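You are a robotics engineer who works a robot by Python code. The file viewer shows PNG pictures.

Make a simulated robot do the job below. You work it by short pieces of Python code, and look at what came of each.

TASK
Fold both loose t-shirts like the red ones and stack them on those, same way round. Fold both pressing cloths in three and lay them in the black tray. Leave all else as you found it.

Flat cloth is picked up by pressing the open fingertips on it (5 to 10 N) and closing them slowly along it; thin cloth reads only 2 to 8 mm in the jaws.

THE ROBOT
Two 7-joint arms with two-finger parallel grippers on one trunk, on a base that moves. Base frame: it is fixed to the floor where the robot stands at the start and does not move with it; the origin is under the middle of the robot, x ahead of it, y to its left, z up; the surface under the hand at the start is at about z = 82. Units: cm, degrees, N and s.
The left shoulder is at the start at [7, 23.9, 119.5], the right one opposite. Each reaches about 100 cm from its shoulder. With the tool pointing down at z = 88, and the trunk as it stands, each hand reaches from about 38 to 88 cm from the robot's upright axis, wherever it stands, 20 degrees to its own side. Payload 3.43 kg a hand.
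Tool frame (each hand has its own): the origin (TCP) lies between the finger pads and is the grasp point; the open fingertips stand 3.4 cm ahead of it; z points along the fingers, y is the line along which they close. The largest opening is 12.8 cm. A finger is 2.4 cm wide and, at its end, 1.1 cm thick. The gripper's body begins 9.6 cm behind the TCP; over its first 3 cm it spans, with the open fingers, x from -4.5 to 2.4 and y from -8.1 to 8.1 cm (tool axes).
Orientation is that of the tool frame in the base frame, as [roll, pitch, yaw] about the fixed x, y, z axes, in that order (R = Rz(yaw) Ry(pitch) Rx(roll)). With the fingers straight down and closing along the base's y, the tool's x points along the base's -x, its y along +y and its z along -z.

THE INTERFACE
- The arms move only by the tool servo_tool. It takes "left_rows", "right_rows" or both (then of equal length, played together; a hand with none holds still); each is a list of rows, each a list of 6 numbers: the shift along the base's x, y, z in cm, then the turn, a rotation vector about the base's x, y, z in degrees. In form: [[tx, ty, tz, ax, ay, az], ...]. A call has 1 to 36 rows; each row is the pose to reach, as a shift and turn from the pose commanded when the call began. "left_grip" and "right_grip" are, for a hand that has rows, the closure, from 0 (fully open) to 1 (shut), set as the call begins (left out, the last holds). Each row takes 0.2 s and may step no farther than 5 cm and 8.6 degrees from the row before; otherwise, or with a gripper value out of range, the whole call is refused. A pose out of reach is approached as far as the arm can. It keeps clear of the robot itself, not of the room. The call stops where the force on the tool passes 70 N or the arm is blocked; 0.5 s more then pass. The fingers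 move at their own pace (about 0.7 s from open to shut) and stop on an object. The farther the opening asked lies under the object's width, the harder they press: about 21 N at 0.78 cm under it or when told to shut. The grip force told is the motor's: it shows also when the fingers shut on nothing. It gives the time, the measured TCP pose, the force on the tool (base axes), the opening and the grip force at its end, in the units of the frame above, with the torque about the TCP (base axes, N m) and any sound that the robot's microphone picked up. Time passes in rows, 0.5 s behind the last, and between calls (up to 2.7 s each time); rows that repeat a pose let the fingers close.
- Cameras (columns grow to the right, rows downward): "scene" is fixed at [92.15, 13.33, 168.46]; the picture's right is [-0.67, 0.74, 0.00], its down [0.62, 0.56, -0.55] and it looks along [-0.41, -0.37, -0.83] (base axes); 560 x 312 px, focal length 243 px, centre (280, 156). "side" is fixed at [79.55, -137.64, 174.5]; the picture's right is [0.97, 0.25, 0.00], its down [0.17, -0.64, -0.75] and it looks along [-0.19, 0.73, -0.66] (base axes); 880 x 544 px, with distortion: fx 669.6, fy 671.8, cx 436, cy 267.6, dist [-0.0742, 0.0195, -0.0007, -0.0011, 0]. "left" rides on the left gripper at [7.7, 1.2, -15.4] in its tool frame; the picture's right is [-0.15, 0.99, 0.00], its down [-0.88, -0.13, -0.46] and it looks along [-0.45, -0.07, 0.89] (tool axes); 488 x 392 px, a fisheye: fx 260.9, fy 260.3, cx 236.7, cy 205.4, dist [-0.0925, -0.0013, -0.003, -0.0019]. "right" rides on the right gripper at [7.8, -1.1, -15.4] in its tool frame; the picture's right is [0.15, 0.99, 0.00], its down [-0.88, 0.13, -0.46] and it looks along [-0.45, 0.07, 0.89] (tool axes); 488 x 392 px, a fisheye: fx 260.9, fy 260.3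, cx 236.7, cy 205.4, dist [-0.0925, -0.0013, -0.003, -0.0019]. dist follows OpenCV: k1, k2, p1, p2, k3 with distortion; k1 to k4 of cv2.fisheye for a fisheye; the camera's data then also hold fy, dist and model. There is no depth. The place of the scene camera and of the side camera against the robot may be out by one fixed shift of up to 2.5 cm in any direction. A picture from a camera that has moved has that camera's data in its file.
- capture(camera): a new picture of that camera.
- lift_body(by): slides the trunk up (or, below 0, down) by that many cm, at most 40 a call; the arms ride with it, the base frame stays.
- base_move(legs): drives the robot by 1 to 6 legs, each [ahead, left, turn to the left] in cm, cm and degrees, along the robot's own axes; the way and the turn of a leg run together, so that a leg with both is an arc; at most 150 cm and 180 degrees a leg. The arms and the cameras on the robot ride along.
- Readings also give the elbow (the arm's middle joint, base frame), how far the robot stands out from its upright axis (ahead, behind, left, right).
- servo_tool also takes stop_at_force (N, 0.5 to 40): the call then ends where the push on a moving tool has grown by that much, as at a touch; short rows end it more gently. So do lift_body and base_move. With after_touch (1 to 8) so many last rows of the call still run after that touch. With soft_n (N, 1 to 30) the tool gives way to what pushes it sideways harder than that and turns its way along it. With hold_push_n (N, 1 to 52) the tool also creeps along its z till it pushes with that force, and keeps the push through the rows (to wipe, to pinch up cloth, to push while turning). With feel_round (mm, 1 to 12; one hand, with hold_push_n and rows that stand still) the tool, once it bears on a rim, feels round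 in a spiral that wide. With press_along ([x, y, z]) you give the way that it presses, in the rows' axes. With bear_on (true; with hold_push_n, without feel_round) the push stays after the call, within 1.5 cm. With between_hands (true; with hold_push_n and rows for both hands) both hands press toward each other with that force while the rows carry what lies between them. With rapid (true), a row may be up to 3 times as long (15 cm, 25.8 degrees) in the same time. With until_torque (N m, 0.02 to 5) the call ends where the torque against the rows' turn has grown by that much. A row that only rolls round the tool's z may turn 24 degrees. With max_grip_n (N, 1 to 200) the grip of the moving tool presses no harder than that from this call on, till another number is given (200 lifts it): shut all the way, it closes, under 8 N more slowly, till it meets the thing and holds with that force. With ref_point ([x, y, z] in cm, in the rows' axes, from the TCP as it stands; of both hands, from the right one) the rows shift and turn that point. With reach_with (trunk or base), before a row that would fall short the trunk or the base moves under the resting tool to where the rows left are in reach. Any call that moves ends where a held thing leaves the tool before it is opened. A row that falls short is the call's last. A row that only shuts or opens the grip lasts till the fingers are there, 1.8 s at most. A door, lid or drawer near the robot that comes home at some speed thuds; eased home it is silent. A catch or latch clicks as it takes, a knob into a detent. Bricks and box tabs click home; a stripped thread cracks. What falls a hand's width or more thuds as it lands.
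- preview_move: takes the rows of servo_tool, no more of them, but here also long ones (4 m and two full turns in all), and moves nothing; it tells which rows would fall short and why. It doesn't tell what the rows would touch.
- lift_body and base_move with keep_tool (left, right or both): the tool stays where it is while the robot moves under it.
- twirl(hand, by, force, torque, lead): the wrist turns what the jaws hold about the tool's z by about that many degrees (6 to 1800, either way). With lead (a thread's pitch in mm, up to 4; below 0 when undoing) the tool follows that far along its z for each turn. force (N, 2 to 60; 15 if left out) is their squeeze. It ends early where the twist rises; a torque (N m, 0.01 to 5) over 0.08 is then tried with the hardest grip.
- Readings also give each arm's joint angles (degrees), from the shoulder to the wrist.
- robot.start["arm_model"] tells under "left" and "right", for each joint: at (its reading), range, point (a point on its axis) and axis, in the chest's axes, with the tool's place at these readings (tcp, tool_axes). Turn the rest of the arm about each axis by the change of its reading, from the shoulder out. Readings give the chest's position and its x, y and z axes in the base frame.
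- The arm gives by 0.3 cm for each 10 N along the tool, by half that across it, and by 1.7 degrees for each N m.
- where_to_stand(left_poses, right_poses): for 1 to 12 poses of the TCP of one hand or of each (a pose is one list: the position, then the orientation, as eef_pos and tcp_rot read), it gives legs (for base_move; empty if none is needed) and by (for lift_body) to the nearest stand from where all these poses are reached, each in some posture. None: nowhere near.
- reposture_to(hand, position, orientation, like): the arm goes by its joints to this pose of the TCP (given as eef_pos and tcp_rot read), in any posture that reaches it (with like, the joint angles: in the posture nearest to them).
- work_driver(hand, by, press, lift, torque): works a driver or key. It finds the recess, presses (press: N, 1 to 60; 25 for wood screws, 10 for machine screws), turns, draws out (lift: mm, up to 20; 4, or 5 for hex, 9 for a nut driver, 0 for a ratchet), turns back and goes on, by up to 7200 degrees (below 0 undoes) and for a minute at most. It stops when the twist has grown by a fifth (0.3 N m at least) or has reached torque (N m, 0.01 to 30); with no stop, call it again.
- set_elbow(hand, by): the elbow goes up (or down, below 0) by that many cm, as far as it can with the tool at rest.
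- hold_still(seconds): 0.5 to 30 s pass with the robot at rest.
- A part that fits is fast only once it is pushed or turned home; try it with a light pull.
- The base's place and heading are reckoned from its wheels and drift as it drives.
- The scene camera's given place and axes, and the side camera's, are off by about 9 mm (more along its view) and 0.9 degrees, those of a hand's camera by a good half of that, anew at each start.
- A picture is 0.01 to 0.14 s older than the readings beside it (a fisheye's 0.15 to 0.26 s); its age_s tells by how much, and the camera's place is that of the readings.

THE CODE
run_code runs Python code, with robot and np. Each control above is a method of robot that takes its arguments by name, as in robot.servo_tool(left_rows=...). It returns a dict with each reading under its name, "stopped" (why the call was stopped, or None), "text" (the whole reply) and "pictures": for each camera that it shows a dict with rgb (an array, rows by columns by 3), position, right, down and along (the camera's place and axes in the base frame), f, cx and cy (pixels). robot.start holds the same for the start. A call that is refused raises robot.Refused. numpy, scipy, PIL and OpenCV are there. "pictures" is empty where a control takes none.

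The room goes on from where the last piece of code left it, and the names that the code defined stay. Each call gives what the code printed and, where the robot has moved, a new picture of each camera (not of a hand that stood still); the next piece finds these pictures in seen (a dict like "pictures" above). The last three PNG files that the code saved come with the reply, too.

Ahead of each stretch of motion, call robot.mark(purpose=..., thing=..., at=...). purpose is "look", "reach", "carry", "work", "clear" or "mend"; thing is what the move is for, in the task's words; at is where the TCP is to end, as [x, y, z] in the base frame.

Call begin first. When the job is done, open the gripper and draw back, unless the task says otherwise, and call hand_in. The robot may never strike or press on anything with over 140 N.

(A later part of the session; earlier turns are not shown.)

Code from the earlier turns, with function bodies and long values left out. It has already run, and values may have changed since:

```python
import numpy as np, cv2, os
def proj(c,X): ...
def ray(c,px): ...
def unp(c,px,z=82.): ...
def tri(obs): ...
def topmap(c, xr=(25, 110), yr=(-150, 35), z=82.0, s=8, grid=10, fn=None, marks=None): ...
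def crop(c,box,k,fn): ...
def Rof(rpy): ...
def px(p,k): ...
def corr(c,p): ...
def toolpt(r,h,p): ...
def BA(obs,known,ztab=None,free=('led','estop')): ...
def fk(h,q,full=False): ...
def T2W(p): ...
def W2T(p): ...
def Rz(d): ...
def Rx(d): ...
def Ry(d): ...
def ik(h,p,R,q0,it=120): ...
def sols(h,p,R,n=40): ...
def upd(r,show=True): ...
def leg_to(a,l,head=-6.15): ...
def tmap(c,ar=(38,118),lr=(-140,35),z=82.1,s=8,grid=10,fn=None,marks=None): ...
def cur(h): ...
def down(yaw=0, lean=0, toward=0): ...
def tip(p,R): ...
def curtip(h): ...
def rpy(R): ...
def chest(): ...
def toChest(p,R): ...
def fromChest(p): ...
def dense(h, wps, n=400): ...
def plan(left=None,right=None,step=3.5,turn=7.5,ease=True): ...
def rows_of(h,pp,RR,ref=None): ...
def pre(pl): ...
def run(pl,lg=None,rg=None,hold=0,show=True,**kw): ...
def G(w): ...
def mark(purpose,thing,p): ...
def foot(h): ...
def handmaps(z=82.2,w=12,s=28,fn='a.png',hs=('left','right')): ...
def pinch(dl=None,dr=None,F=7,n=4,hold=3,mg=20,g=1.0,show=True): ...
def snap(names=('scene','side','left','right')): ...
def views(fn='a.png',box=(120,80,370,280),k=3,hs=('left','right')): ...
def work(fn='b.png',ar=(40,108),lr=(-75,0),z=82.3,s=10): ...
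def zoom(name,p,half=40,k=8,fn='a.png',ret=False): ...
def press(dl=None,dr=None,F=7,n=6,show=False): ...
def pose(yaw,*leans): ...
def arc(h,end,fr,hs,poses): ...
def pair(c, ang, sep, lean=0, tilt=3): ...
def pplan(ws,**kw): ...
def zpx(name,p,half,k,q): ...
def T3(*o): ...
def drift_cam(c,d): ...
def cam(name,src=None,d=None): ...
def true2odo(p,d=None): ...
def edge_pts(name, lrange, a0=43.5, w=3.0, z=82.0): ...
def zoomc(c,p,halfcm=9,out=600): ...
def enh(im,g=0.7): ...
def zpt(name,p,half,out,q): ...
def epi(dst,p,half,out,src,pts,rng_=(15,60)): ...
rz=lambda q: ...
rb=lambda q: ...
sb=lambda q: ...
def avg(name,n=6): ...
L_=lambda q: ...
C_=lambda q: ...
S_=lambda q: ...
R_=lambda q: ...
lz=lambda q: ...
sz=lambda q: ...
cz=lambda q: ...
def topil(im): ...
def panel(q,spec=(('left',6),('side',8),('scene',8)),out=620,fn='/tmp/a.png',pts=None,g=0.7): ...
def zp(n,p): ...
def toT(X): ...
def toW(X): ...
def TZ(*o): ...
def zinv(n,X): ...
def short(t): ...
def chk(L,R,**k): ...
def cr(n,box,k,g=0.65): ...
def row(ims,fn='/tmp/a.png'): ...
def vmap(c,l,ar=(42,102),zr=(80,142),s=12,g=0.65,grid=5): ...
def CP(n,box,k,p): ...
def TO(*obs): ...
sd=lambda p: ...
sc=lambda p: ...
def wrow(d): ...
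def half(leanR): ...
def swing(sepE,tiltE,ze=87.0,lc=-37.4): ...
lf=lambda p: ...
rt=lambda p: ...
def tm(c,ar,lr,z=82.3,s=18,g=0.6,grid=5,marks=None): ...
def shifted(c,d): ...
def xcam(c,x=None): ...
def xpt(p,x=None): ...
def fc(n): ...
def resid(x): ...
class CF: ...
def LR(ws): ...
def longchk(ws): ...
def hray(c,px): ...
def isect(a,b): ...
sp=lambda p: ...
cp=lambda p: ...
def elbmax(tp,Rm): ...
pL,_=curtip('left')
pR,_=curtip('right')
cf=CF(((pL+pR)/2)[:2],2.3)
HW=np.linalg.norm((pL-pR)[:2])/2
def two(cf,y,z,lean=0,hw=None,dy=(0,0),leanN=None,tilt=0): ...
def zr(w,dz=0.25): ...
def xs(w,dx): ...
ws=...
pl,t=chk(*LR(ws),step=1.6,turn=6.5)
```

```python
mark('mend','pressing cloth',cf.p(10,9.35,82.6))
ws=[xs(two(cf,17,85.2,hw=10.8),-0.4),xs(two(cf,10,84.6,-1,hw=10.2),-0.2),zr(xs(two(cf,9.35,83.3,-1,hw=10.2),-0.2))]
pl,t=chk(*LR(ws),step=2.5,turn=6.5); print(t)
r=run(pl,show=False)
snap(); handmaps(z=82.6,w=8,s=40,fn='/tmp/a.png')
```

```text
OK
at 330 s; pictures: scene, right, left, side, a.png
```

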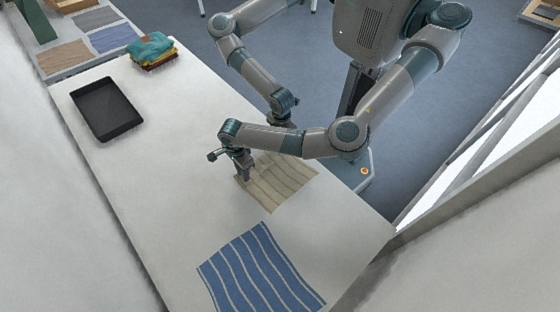

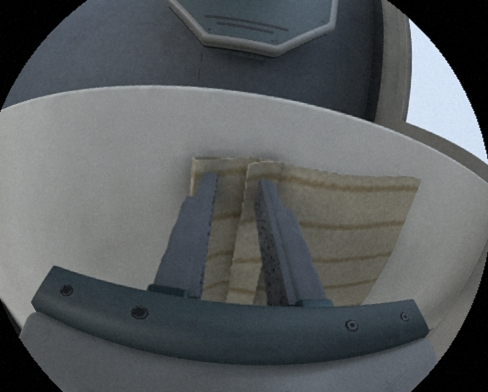

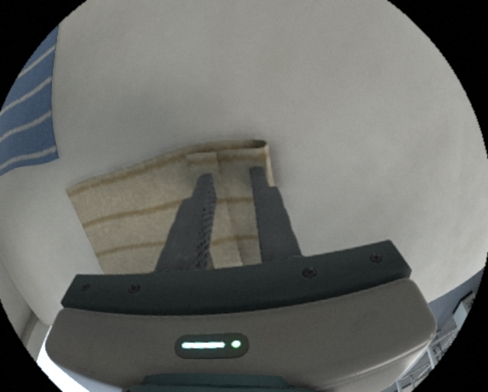

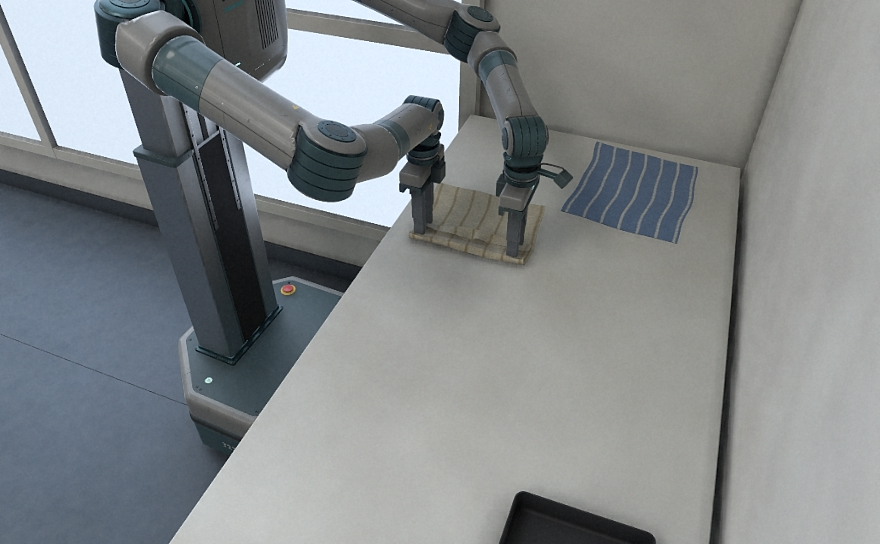

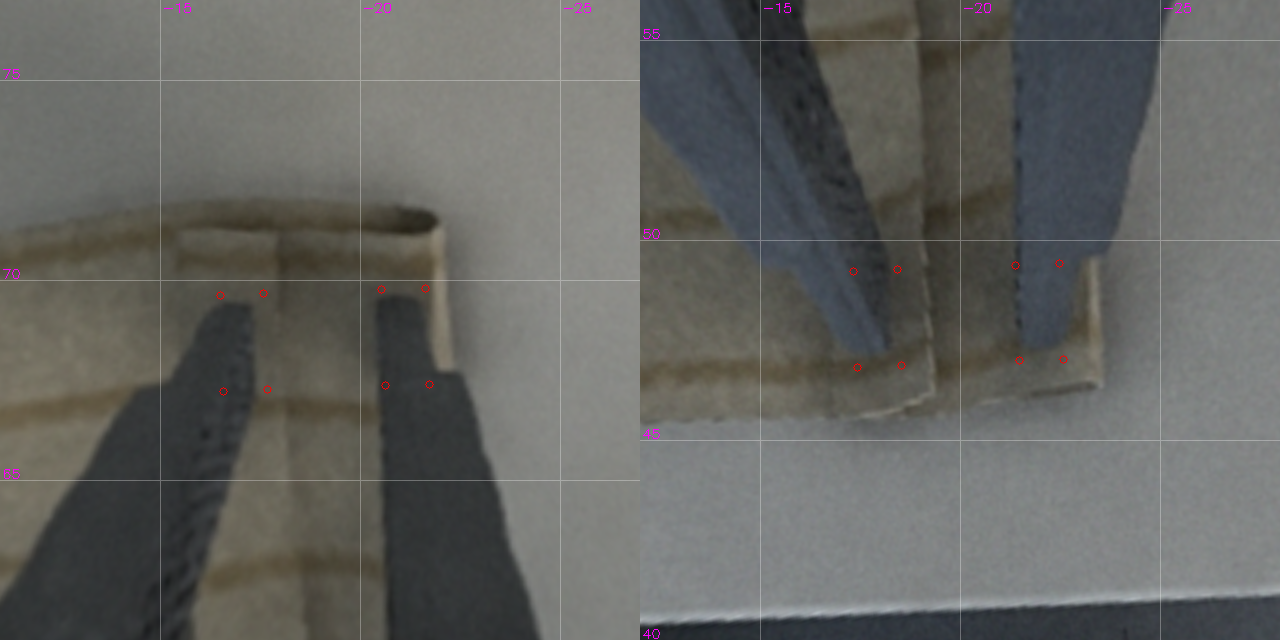

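```python
r=press((0,-0.05,0),(0,-0.35,0),F=5,n=8,show=True)
d=cf.ul*1.2
r=upd(robot.servo_tool(left_rows=[wrow(d),wrow(d),wrow(d)],right_rows=[wrow(d),wrow(d),wrow(d)],left_grip=G(7.8),right_grip=G(7.8),hold_push_n=5))
snap(); avg('side',6); avg('scene',8)
row([tm(fc('side'),(38,78),(-32,6),z=82.1,s=20,g=0.9),tm(fc('scene'),(38,78),(-32,6),z=82.1,s=20,g=0.9)],'/tmp/b.png')
handmaps(z=82.4,w=12,s=28,fn='/tmp/a.png')
```

```text
stopped: None | t 331.8
  left T [ 68.51 -19.13  85.66] rot [-178.7, -0.3, -4.2] F [0.4, 0.8, 5.0] gap 2.95 gf 0.1 q [70, 9, -87, 64, 71, -82, -122]
  right T [ 48.12 -20.27  86.24] rot [179.3, 0.0, 176.1] F [0.2, 1.1, 1.3] gap 2.95 gf 0.0 q [76, 14, -106, 105, 72, -75, 92]
   left joints allow a turn about the tool's z of: [50.0, -320.0] | right joints allow a turn about the tool's z of: [100.0, -270.0] | robot x, y, heading: [-3.06, -21.24, -6.4] | chest position: [-2.23, -21.2, 130.1]
stopped: None | t 332.8
  left T [ 68.48 -18.    85.66] rot [-179.0, -0.4, -4.2] F [0.6, 0.5, 4.2] gap 7.83 gf 0.0 q [70, 11, -87, 66, 71, -82, -122]
  right T [ 48.09 -19.08  85.94] rot [179.1, 0.1, 176.1] F [-0.5, 0.7, 2.7] gap 7.75 gf 0.0 q [76, 13, -105, 104, 71, -75, 93]
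   left joints allow a turn about the tool's z of: [50.0, -320.0] | right joints allow a turn about the tool's z of: [100.0, -270.0] | robot x, y, heading: [-3.07, -21.24, -6.4] | chest position: [-2.26, -21.22, 130.09]
at 333 s; pictures: scene, right, left, side, b.png, a.png
```

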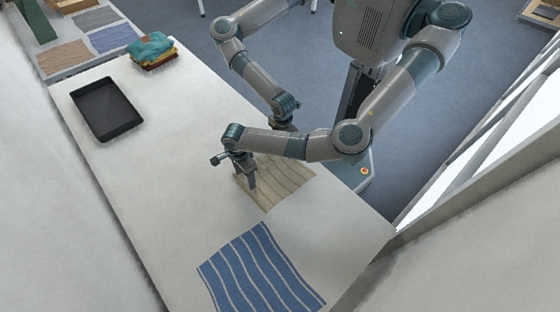

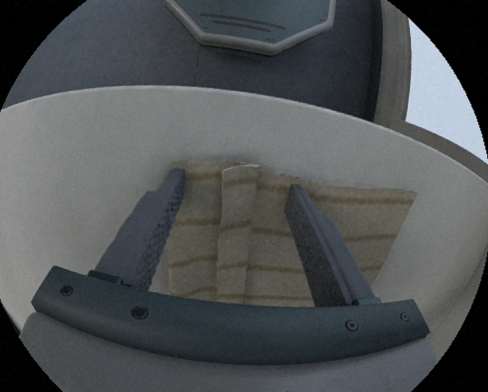

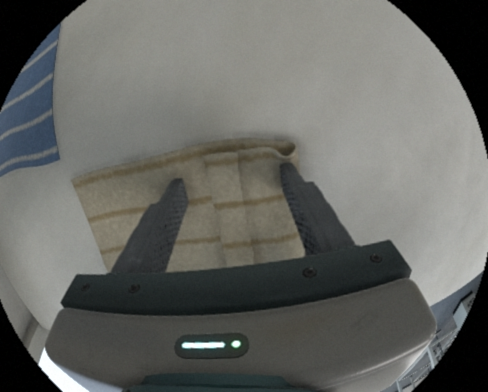

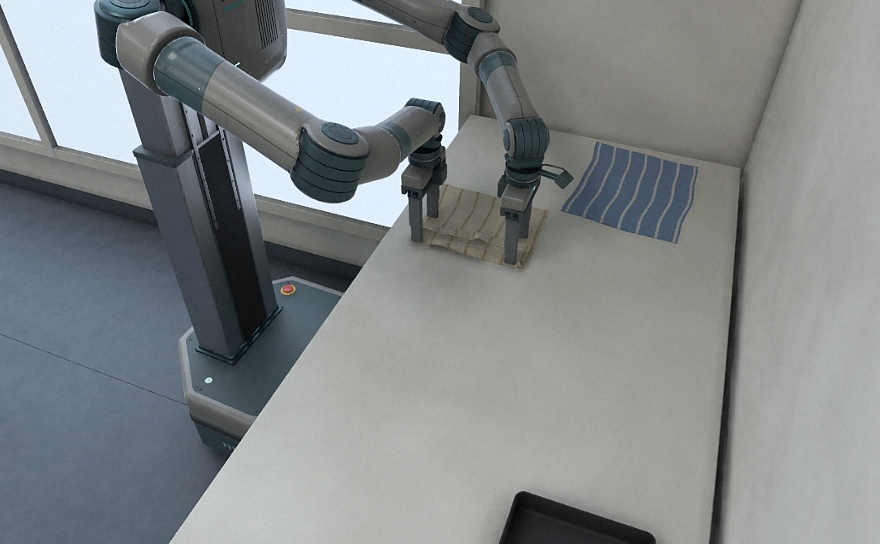

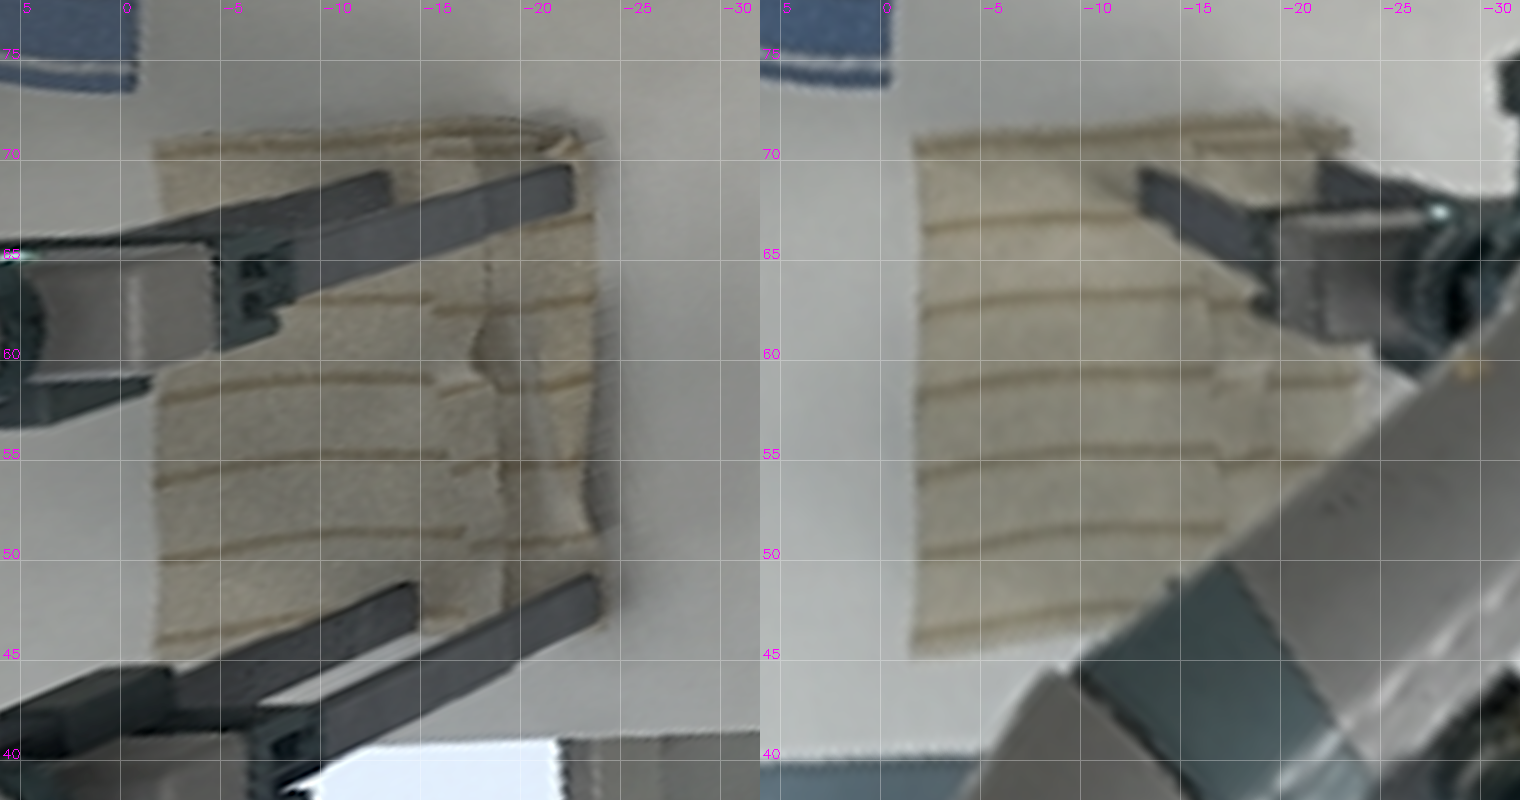

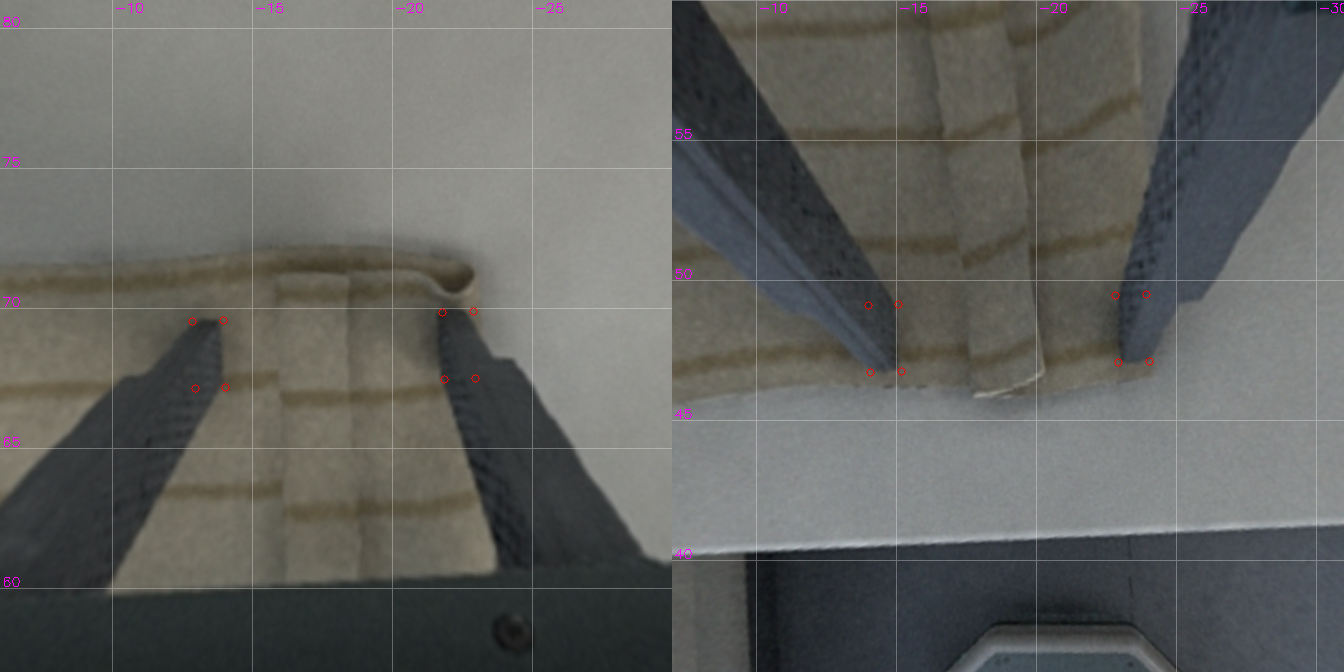

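```python
pL,RL_=curtip('left'); pR,RR2=curtip('right'); print(pL,pR)
RLn=pose(-180+2.3,(2,0)); RRn=pose(2.3,(2,180))
half_=3.9   # rear pad lies this far behind the tip centre
EL=np.array([61.3,-18.9]); ER=np.array([47.5,-20.05])
def hk(E,dy,z): return np.r_[E+np.array([-0.04,1.0])*(dy+half_),z]
zL,zR=82.45,82.72
mark('mend','pressing cloth',hk(EL,-0.5,zL))
L=[(pL+[0,0,0.9],RL_),(hk(EL,-1.6,83.5),RLn),(hk(EL,-0.9,zL+0.1),RLn)]
R=[(pR+[0,0,0.9],RR2),(hk(ER,-1.6,83.6),RRn),(hk(ER,-0.9,zR+0.1),RRn)]
pl,t=chk(L,R,step=1.6,turn=5); print(t)
if t=='OK':
    r=run(pl)
snap(); handmaps(z=82.6,w=10,s=34,fn='/tmp/a.png')
row([cr('side',(400,200,550,280),10,0.9)],'/tmp/b.png')
```

```text
[ 68.50387209 -17.93684888  82.26060068] [ 48.09443605 -19.02416832  82.54042463]
OK
stopped: None | t 334.8
  left T [ 61.31 -15.8   85.77] rot [-179.7, 2.2, -3.7] F [0.6, 0.2, 0.2] gap 7.85 gf 0.1 q [68, 19, -87, 84, 71, -85, -112]
  right T [ 47.29 -17.06  86.08] rot [-179.9, 1.6, 176.1] F [0.2, 0.3, 0.3] gap 7.75 gf 0.1 q [76, 10, -106, 104, 70, -77, 96]
   left joints allow a turn about the tool's z of: [60.0, -310.0] | right joints allow a turn about the tool's z of: [100.0, -270.0] | robot x, y, heading: [-3.06, -21.24, -6.4] | chest position: [-2.18, -21.18, 130.09]
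at 335 s; pictures: scene, right, left, side, a.png, b.png
```

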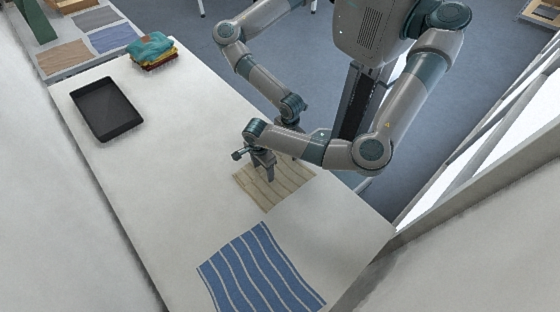

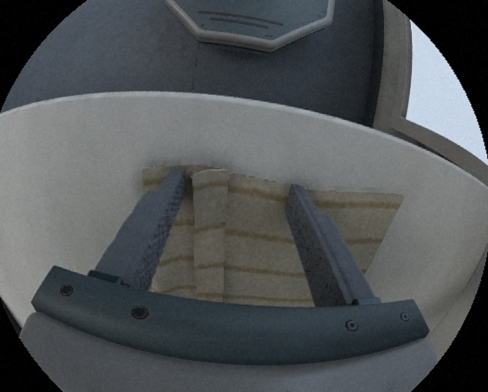

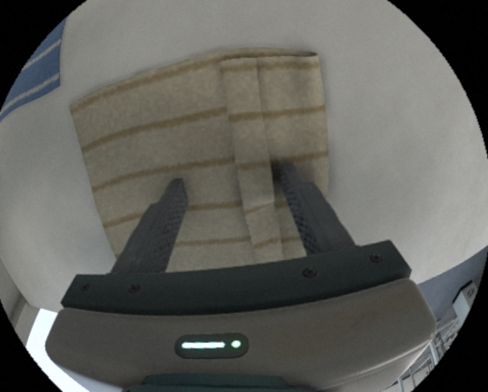

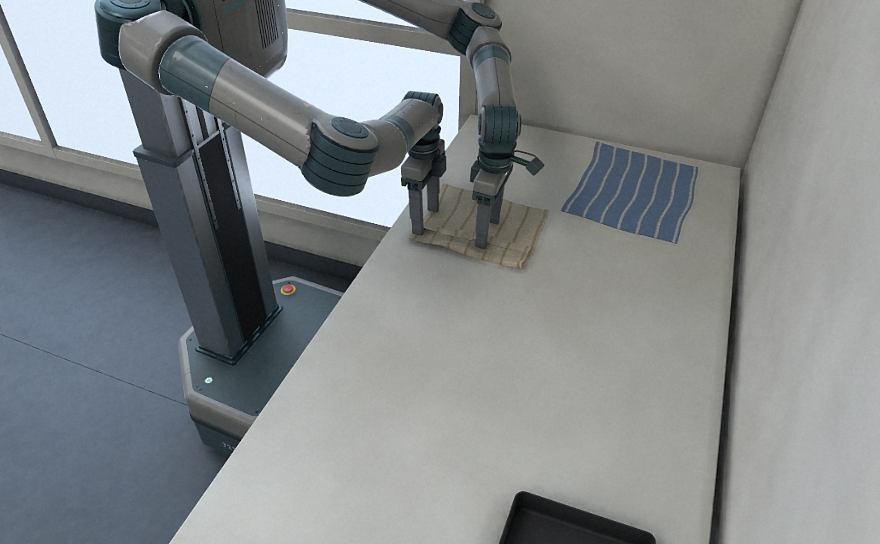

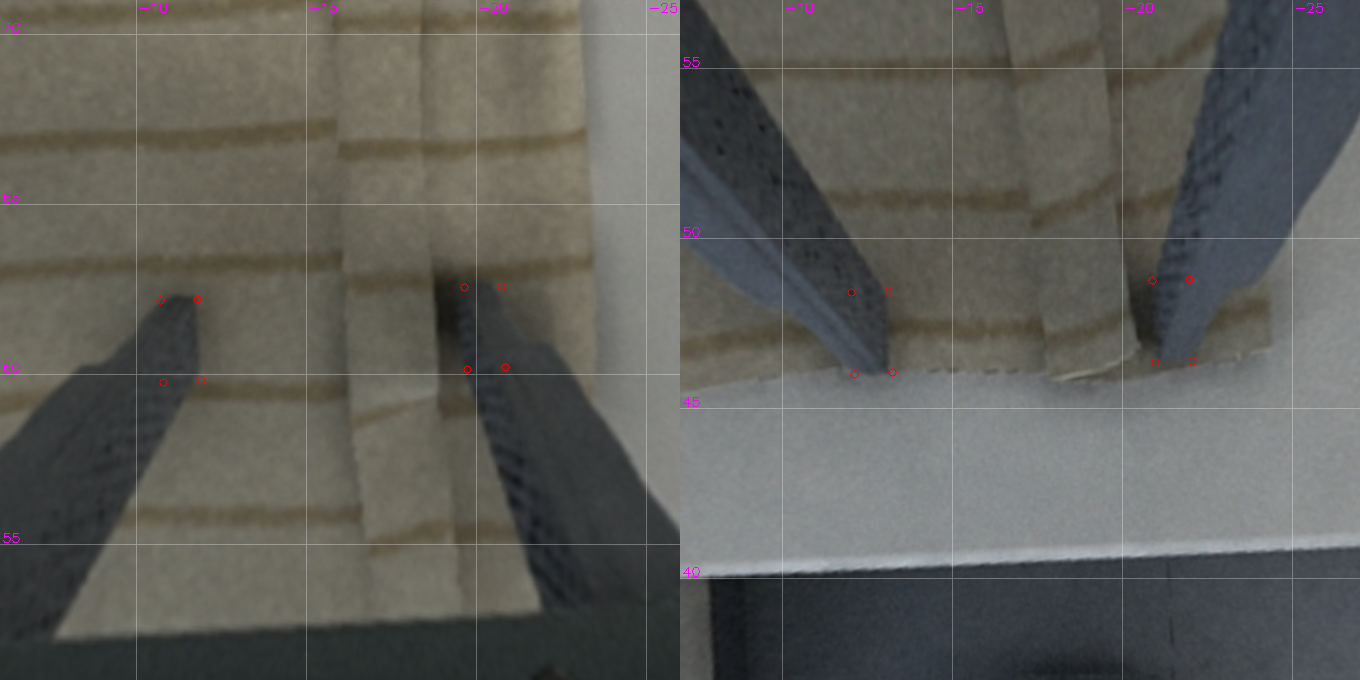

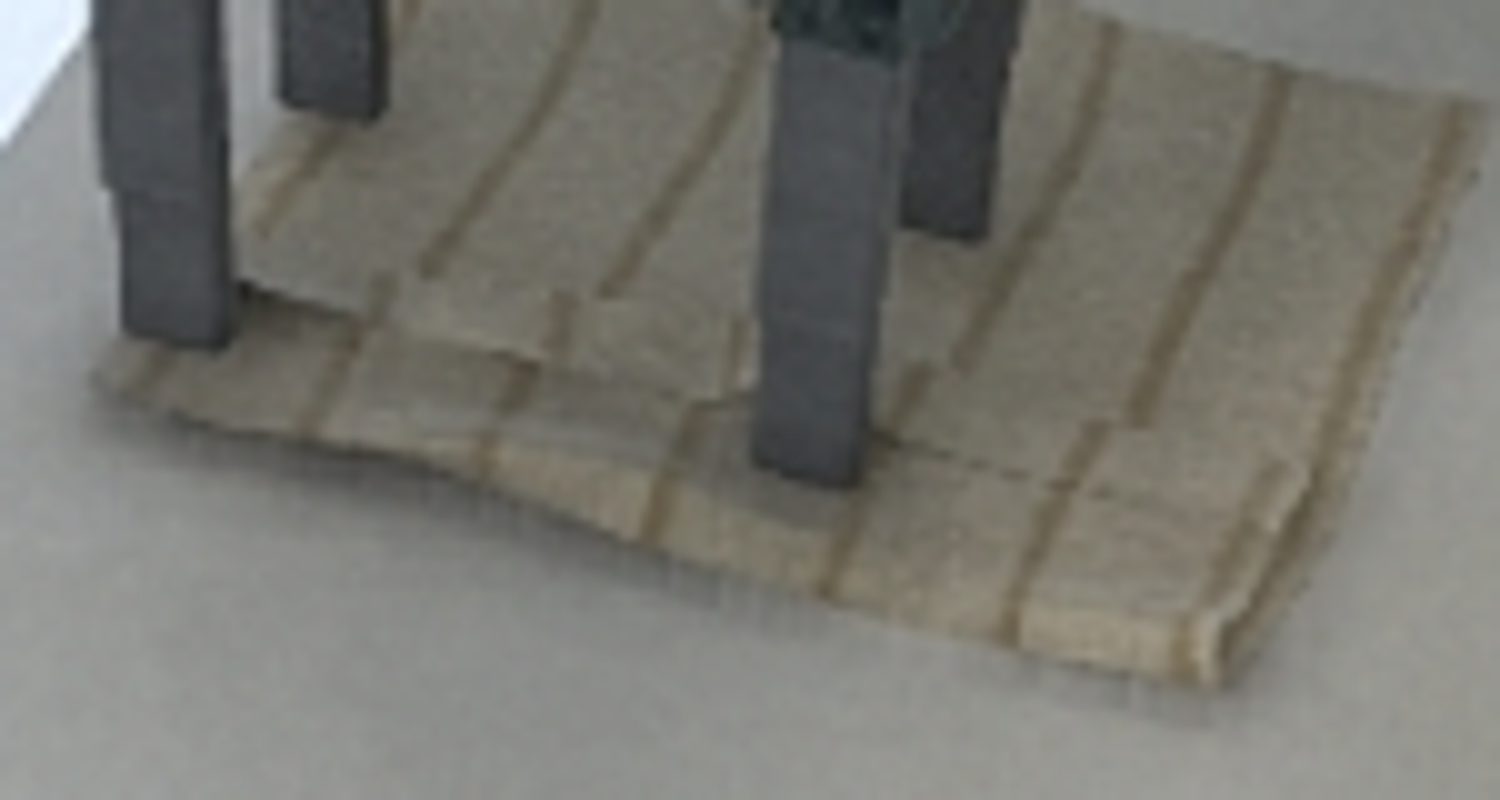

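```python
pL,RL_=curtip('left'); pR,RR2=curtip('right')
arcp=[(0.7,0.02),(1.25,0.12),(1.9,0.7),(2.8,1.35),(4.0,1.55),(5.8,1.1),(7.6,0.6)]
L=[(pL+[-0.02*y,y,z],RL_) for y,z in arcp]; R=[(pR+[-0.02*y,y,z],RR2) for y,z in arcp]
pl,t=chk(L,R,step=0.8,turn=5); print(t,elbmax(*L[-1]))
if t=='OK' and elbmax(*L[-1])[0][1]<24:
    r=run(pl)
snap(); avg('side',4); avg('scene',6)
row([tm(fc('side'),(38,78),(-30,6),z=82.1,s=20,g=0.9),tm(fc('scene'),(38,78),(-30,6),z=82.1,s=20,g=0.9)],'/tmp/b.png')
row([cr('left',(60,30,440,280),2.4,0.8),cr('right',(60,100,440,310),2.4,0.7)])
```

```text
OK (array([ 44.1,  19.6, 116.5]), np.float64(59.7))
stopped: None | t 337.6
  left T [61.12 -8.17 86.34] rot [-179.8, 2.2, -3.7] F [0.0, -0.2, 0.2] gap 7.85 gf 0.1 q [67, 28, -86, 89, 72, -84, -116]
  right T [47.12 -9.46 86.68] rot [180.0, 1.9, 176.1] F [0.8, 0.3, 0.0] gap 7.75 gf 0.1 q [75, 0, -104, 95, 71, -78, 97]
   left joints allow a turn about the tool's z of: [50.0, -310.0] | right joints allow a turn about the tool's z of: [100.0, -270.0] | robot x, y, heading: [-3.07, -21.24, -6.4] | chest position: [-2.18, -21.06, 130.14]
at 338 s; pictures: scene, right, left, side, b.png, a.png
```

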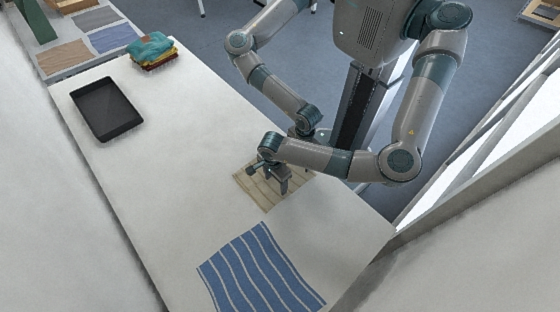

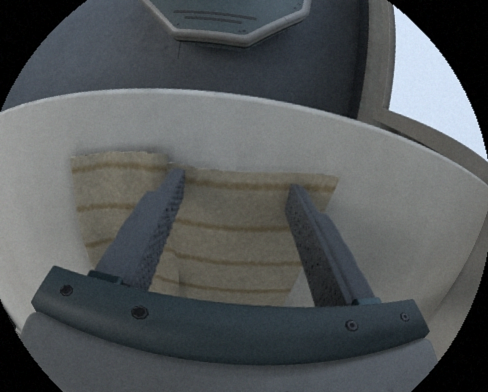

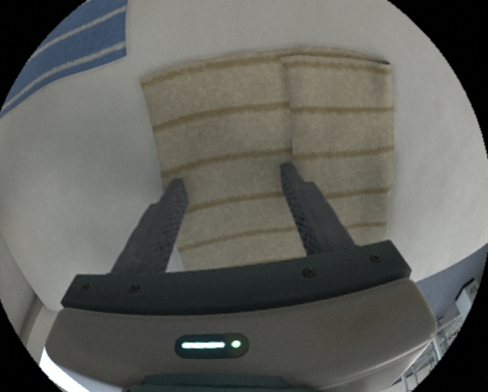

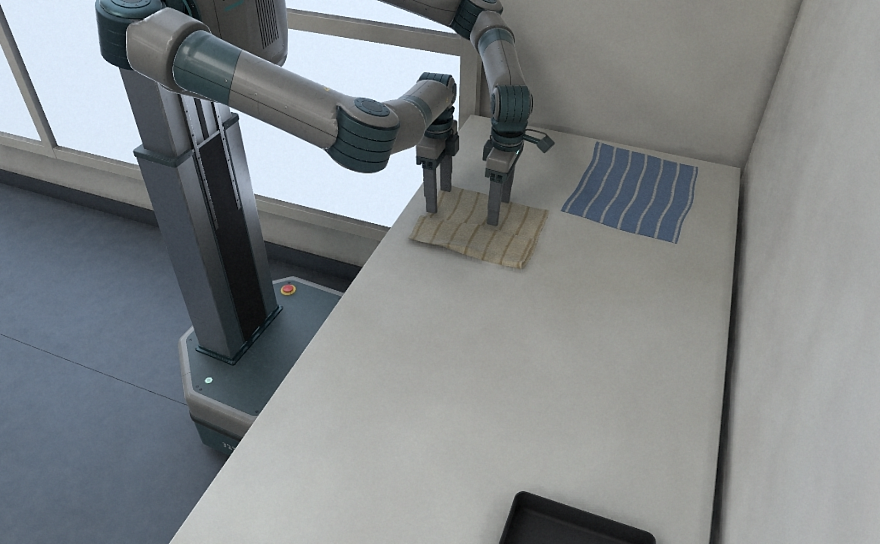

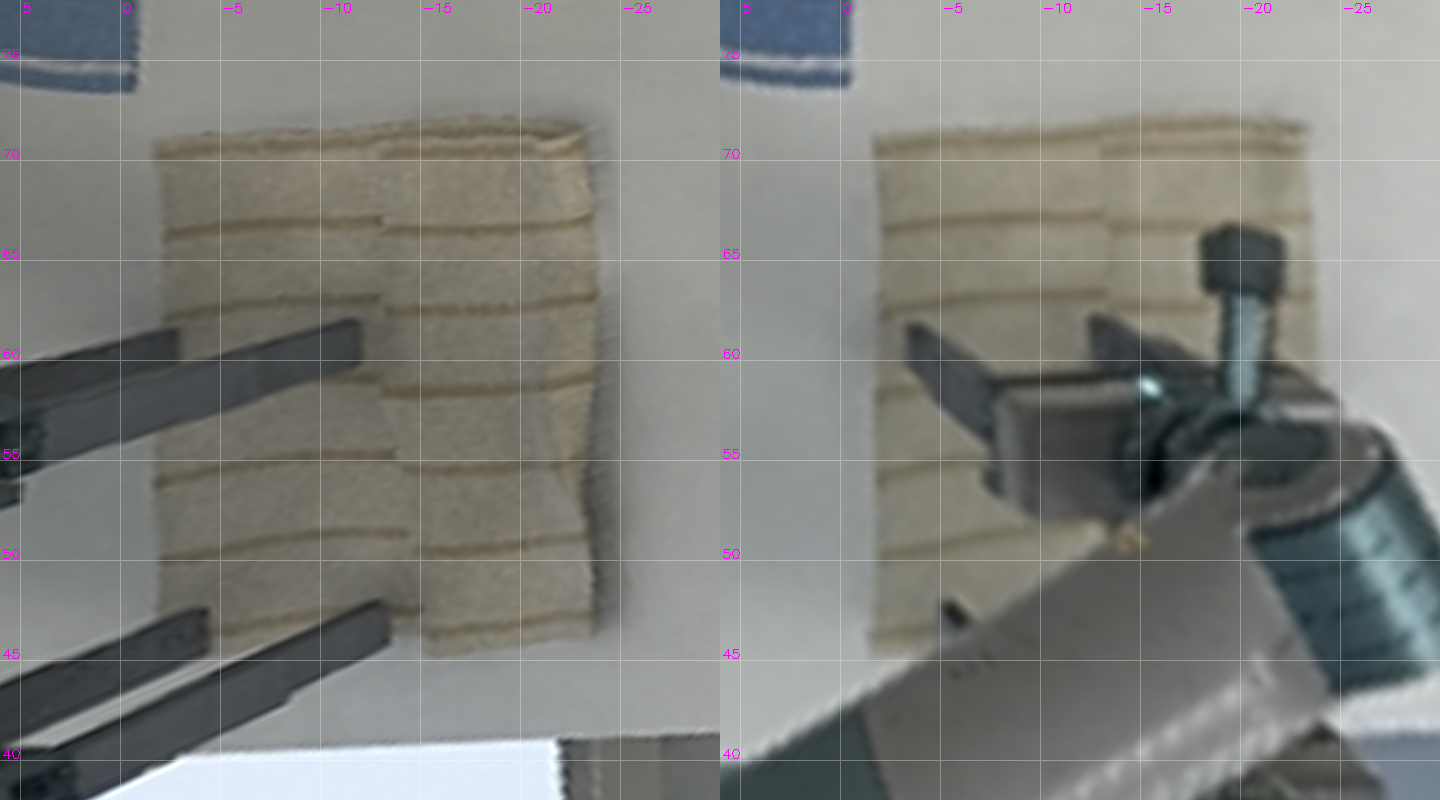

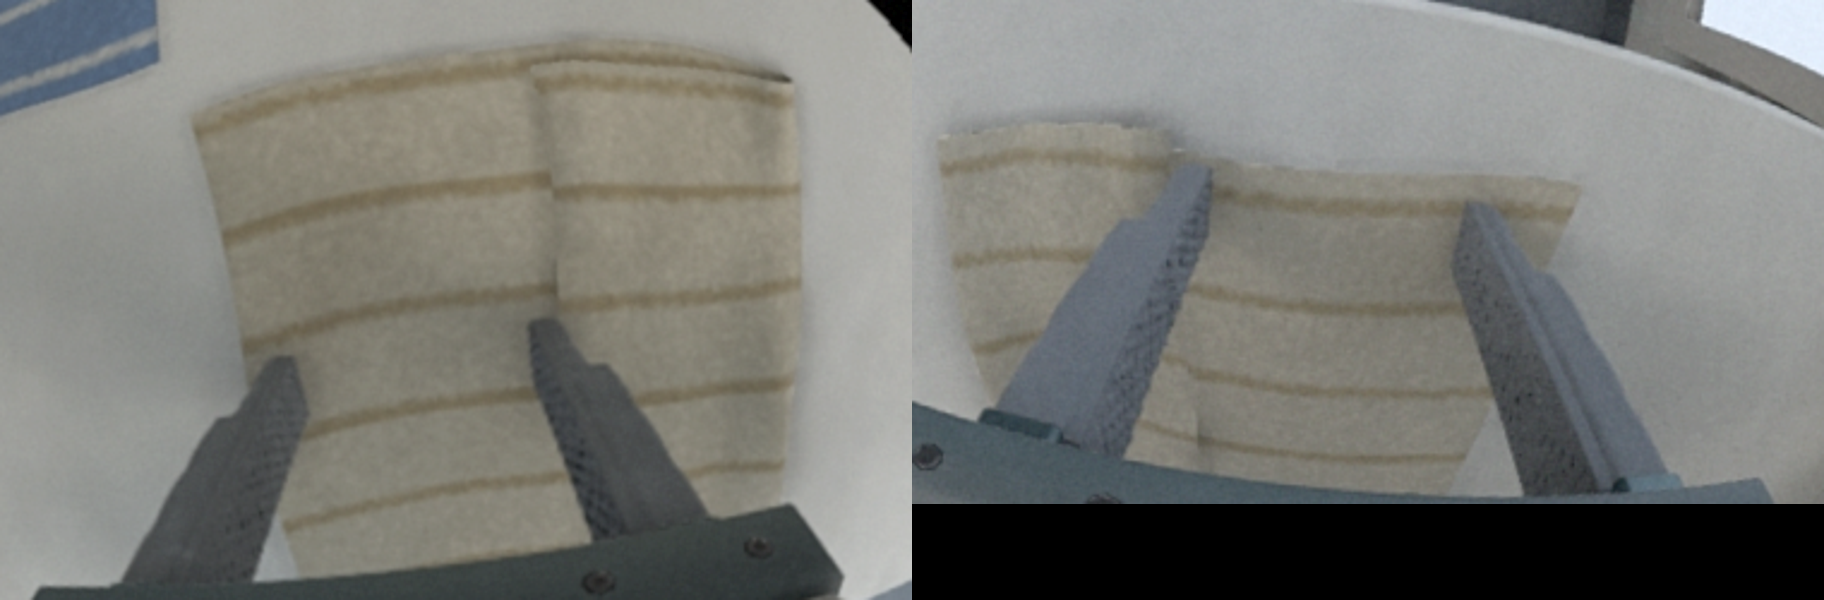

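```python
cf=CF((58.4,-4.5),0.3); HW=11.45
mark('reach','pressing cloth',cf.p(HW,0,82.2))
ws=[(((64.5,-6.5,84.6),pose(-178.5,(1,0))),((47.1,-7,84.4),pose(1.3,(1,180)))),two(cf,-0.2,84.2),zr(two(cf,0,83.0))]
pl,t=chk(*LR(ws),step=1.8,turn=5); print(t)
r=run(pl,lg=G(4.6),rg=G(4.6),show=False)
snap(); handmaps(z=82.1,w=8,s=40,fn='/tmp/a.png')
```

```text
OK
at 341 s; pictures: scene, right, left, side, a.png
```

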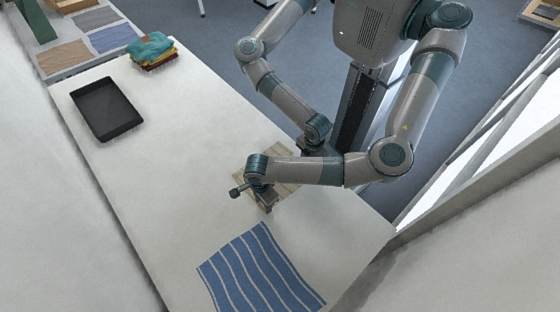

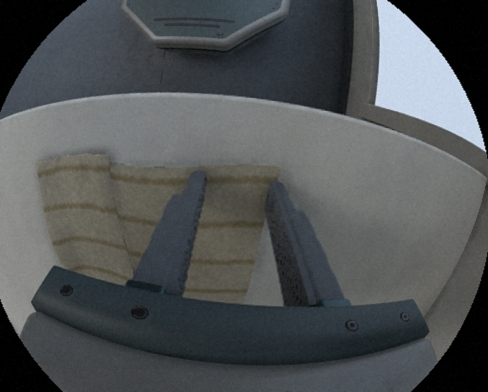

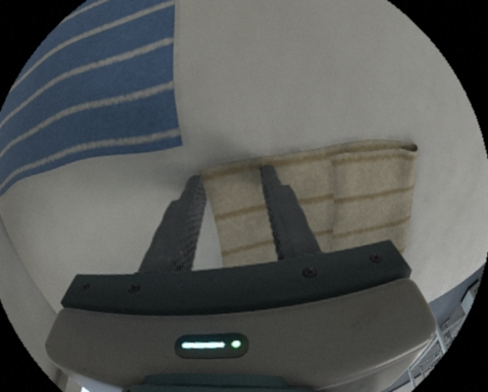

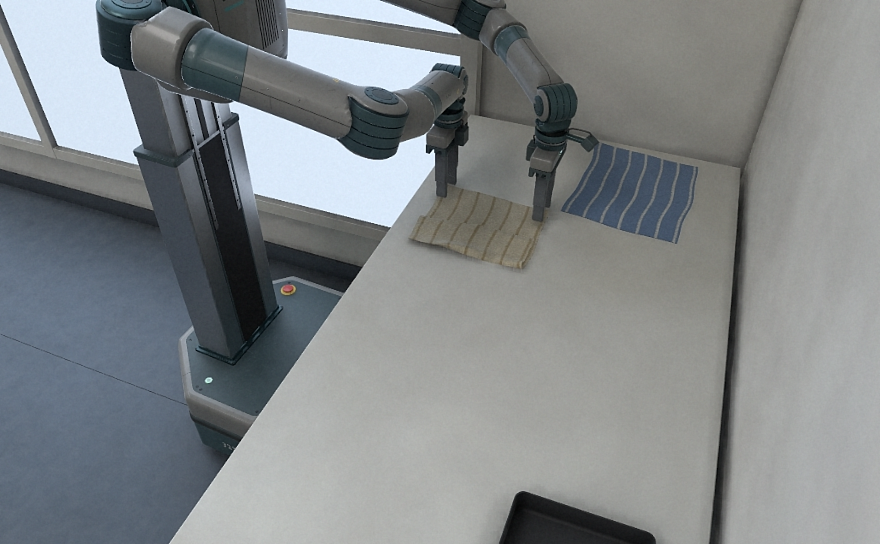

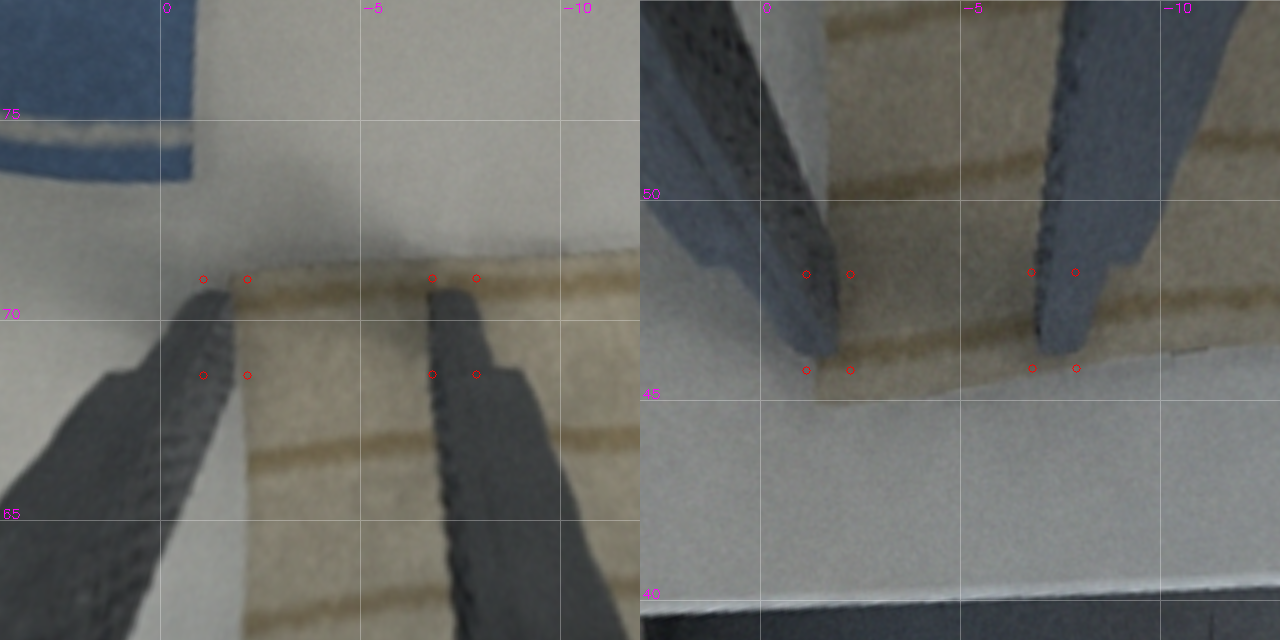

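```python
r=press((0,-0.3,0),(0,0.1,0),F=8,n=6,show=False)
r=pinch((0,0,0),(0,0,0),F=8,n=4,hold=3,mg=15)
snap(); avg('side',4); avg('scene',6)
row([tm(fc('side'),(38,78),(-30,6),z=82.1,s=20,g=0.9),tm(fc('scene'),(38,78),(-30,6),z=82.1,s=20,g=0.9)],'/tmp/b.png')
```

```text
stopped: None | t 345.0
  left T [69.88 -4.88 85.56] rot [179.7, 0.0, -6.1] F [-2.1, -0.1, 8.0] gap 0.43 gf 13.8 q [69, 24, -85, 70, 73, -80, -133]
  right T [46.9  -4.41 85.8 ] rot [179.7, 0.2, 174.4] F [1.2, 1.1, 8.3] gap 0.27 gf 13.3 q [73, -6, -103, 86, 74, -78, 95]
   left joints allow a turn about the tool's z of: [40.0, -320.0] | right joints allow a turn about the tool's z of: [100.0, -270.0] | robot x, y, heading: [-3.07, -21.24, -6.4] | chest position: [-2.35, -21.06, 130.07]
at 345 s; pictures: scene, right, left, side, b.png
```

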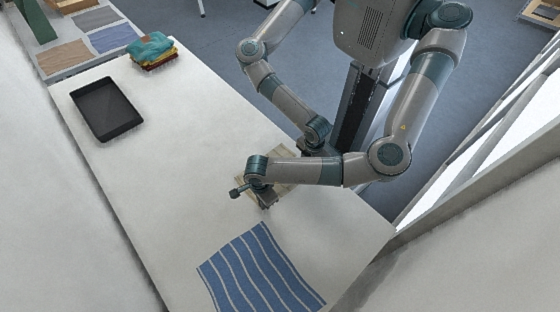

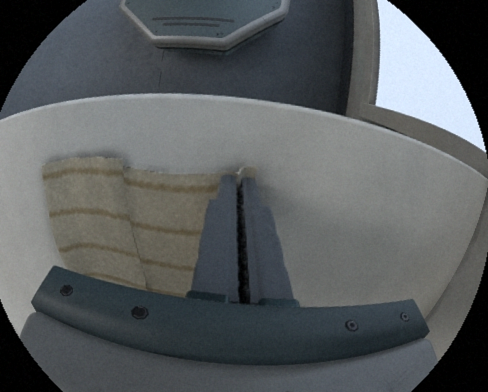

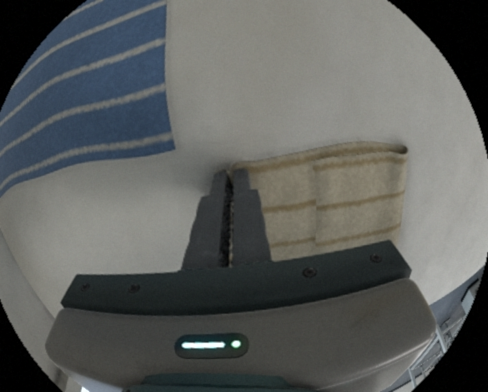

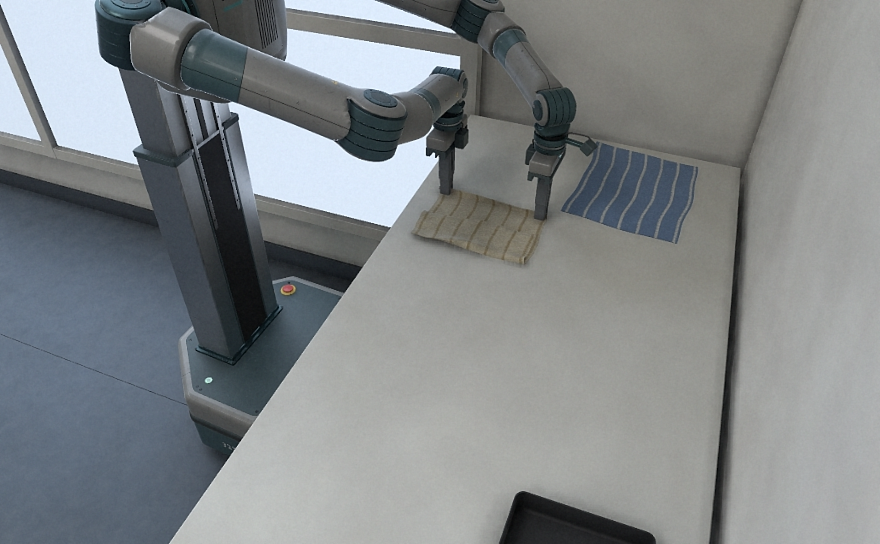

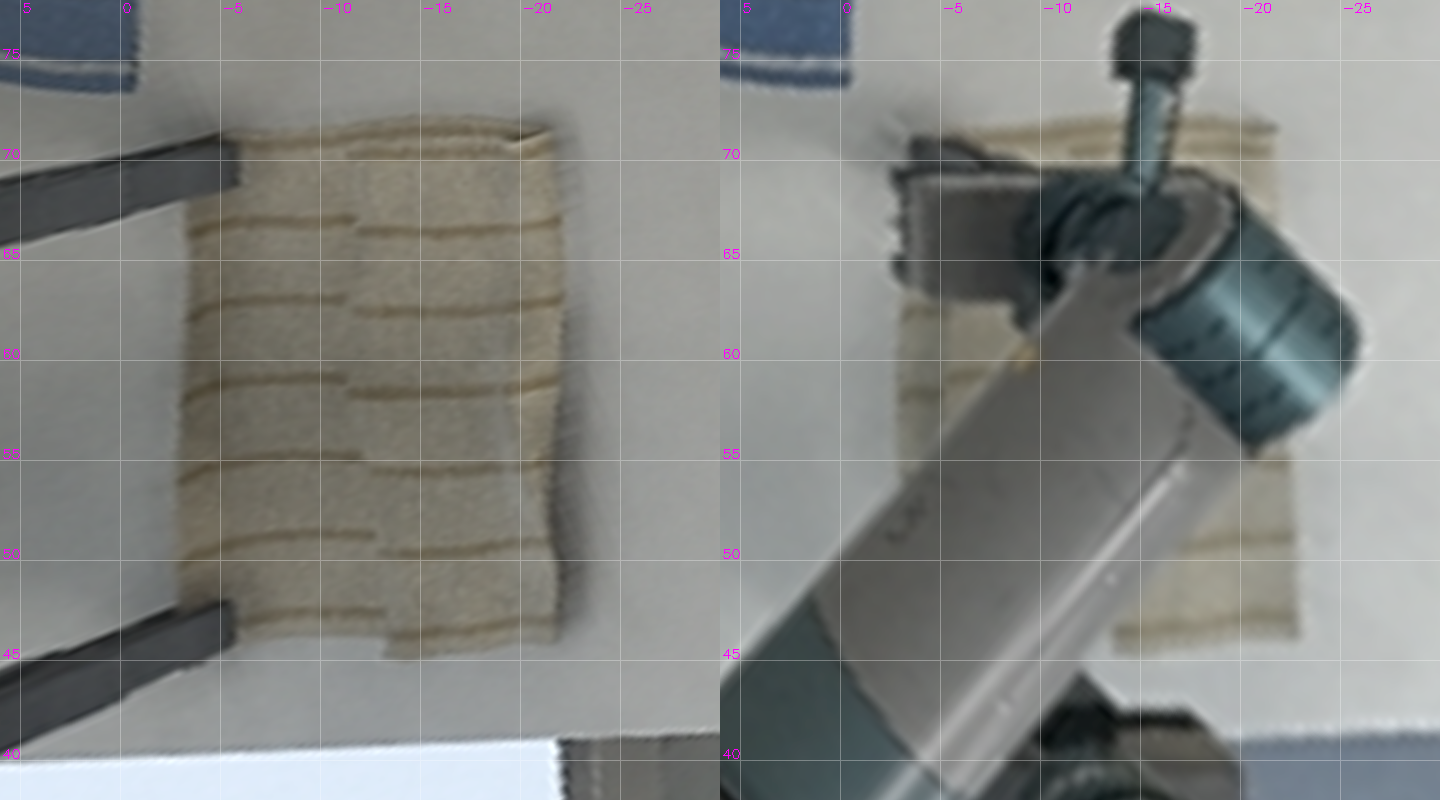

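```python
pL,_=curtip('left'); pR,_=curtip('right')
cf=CF(((pL+pR)/2)[:2],0.6); HW=np.linalg.norm((pL-pR)[:2])/2
dL=(pL-cf.p(HW,0,pL[2]))[1]; dR=(pR-cf.p(-HW,0,pR[2]))[1]; print(cf.O,HW,dL,dR)
def fold2(TL,TR,zend=84.3,lean=(30,35),dx=0.3):
    ws=[]
    for f,z,k in ((0.035,83.6,0.18),(0.2,85.9,0.5),(0.54,87.2,0.78),(0.85,86.0,0.95),(1,zend,1)):
        ws.append(xs(two(cf,0,z,-lean[0]*k,dy=(dL-TL*f,dR-TR*f),leanN=-lean[1]*k),dx*f))
    return ws
ws=fold2(11.6,12.8)
pl,t=chk(*LR(ws),step=1.8,turn=6.5); print(t,[np.round(w[0],1) for w in ws[-1]])
if t=='OK':
    mark('work','pressing cloth',ws[-1][0][0])
    r=run(pl,lg=1.0,rg=1.0,max_grip_n=200)
snap(); avg('side',4); avg('scene',6)
row([tm(fc('side'),(38,78),(-30,0),z=82.1,s=20,g=0.9),tm(fc('scene'),(38,78),(-30,0),z=82.1,s=20,g=0.9)],'/tmp/b.png')
views('/tmp/a.png',box=(110,80,380,280))
```

```text
[58.39467525 -4.64638788] 11.48332931423003 -0.37391211013654235 0.37391211013654235
OK [array([ 70.3, -16.5,  84.3]), array([ 47.3, -17.2,  84.3])]
stopped: None | t 348.6
  left T [ 70.34 -18.23  86.86] rot [-149.5, 0.2, -5.3] F [-0.4, 0.7, -0.4] gap 0.26 gf 20.9 q [73, -10, -97, 36, 63, -97, -129]
  right T [ 47.41 -19.16  86.74] rot [145.3, -0.2, 174.4] F [1.2, 0.5, -0.4] gap 0.26 gf 20.9 q [64, 31, -95, 112, 68, -47, 80]
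   left joints allow a turn about the tool's z of: [40.0, -310.0] | right joints allow a turn about the tool's z of: [100.0, -350.0] | robot x, y, heading: [-3.07, -21.24, -6.4] | chest position: [-2.2, -21.36, 130.09]
at 349 s; pictures: scene, right, left, side, b.png, a.png
```

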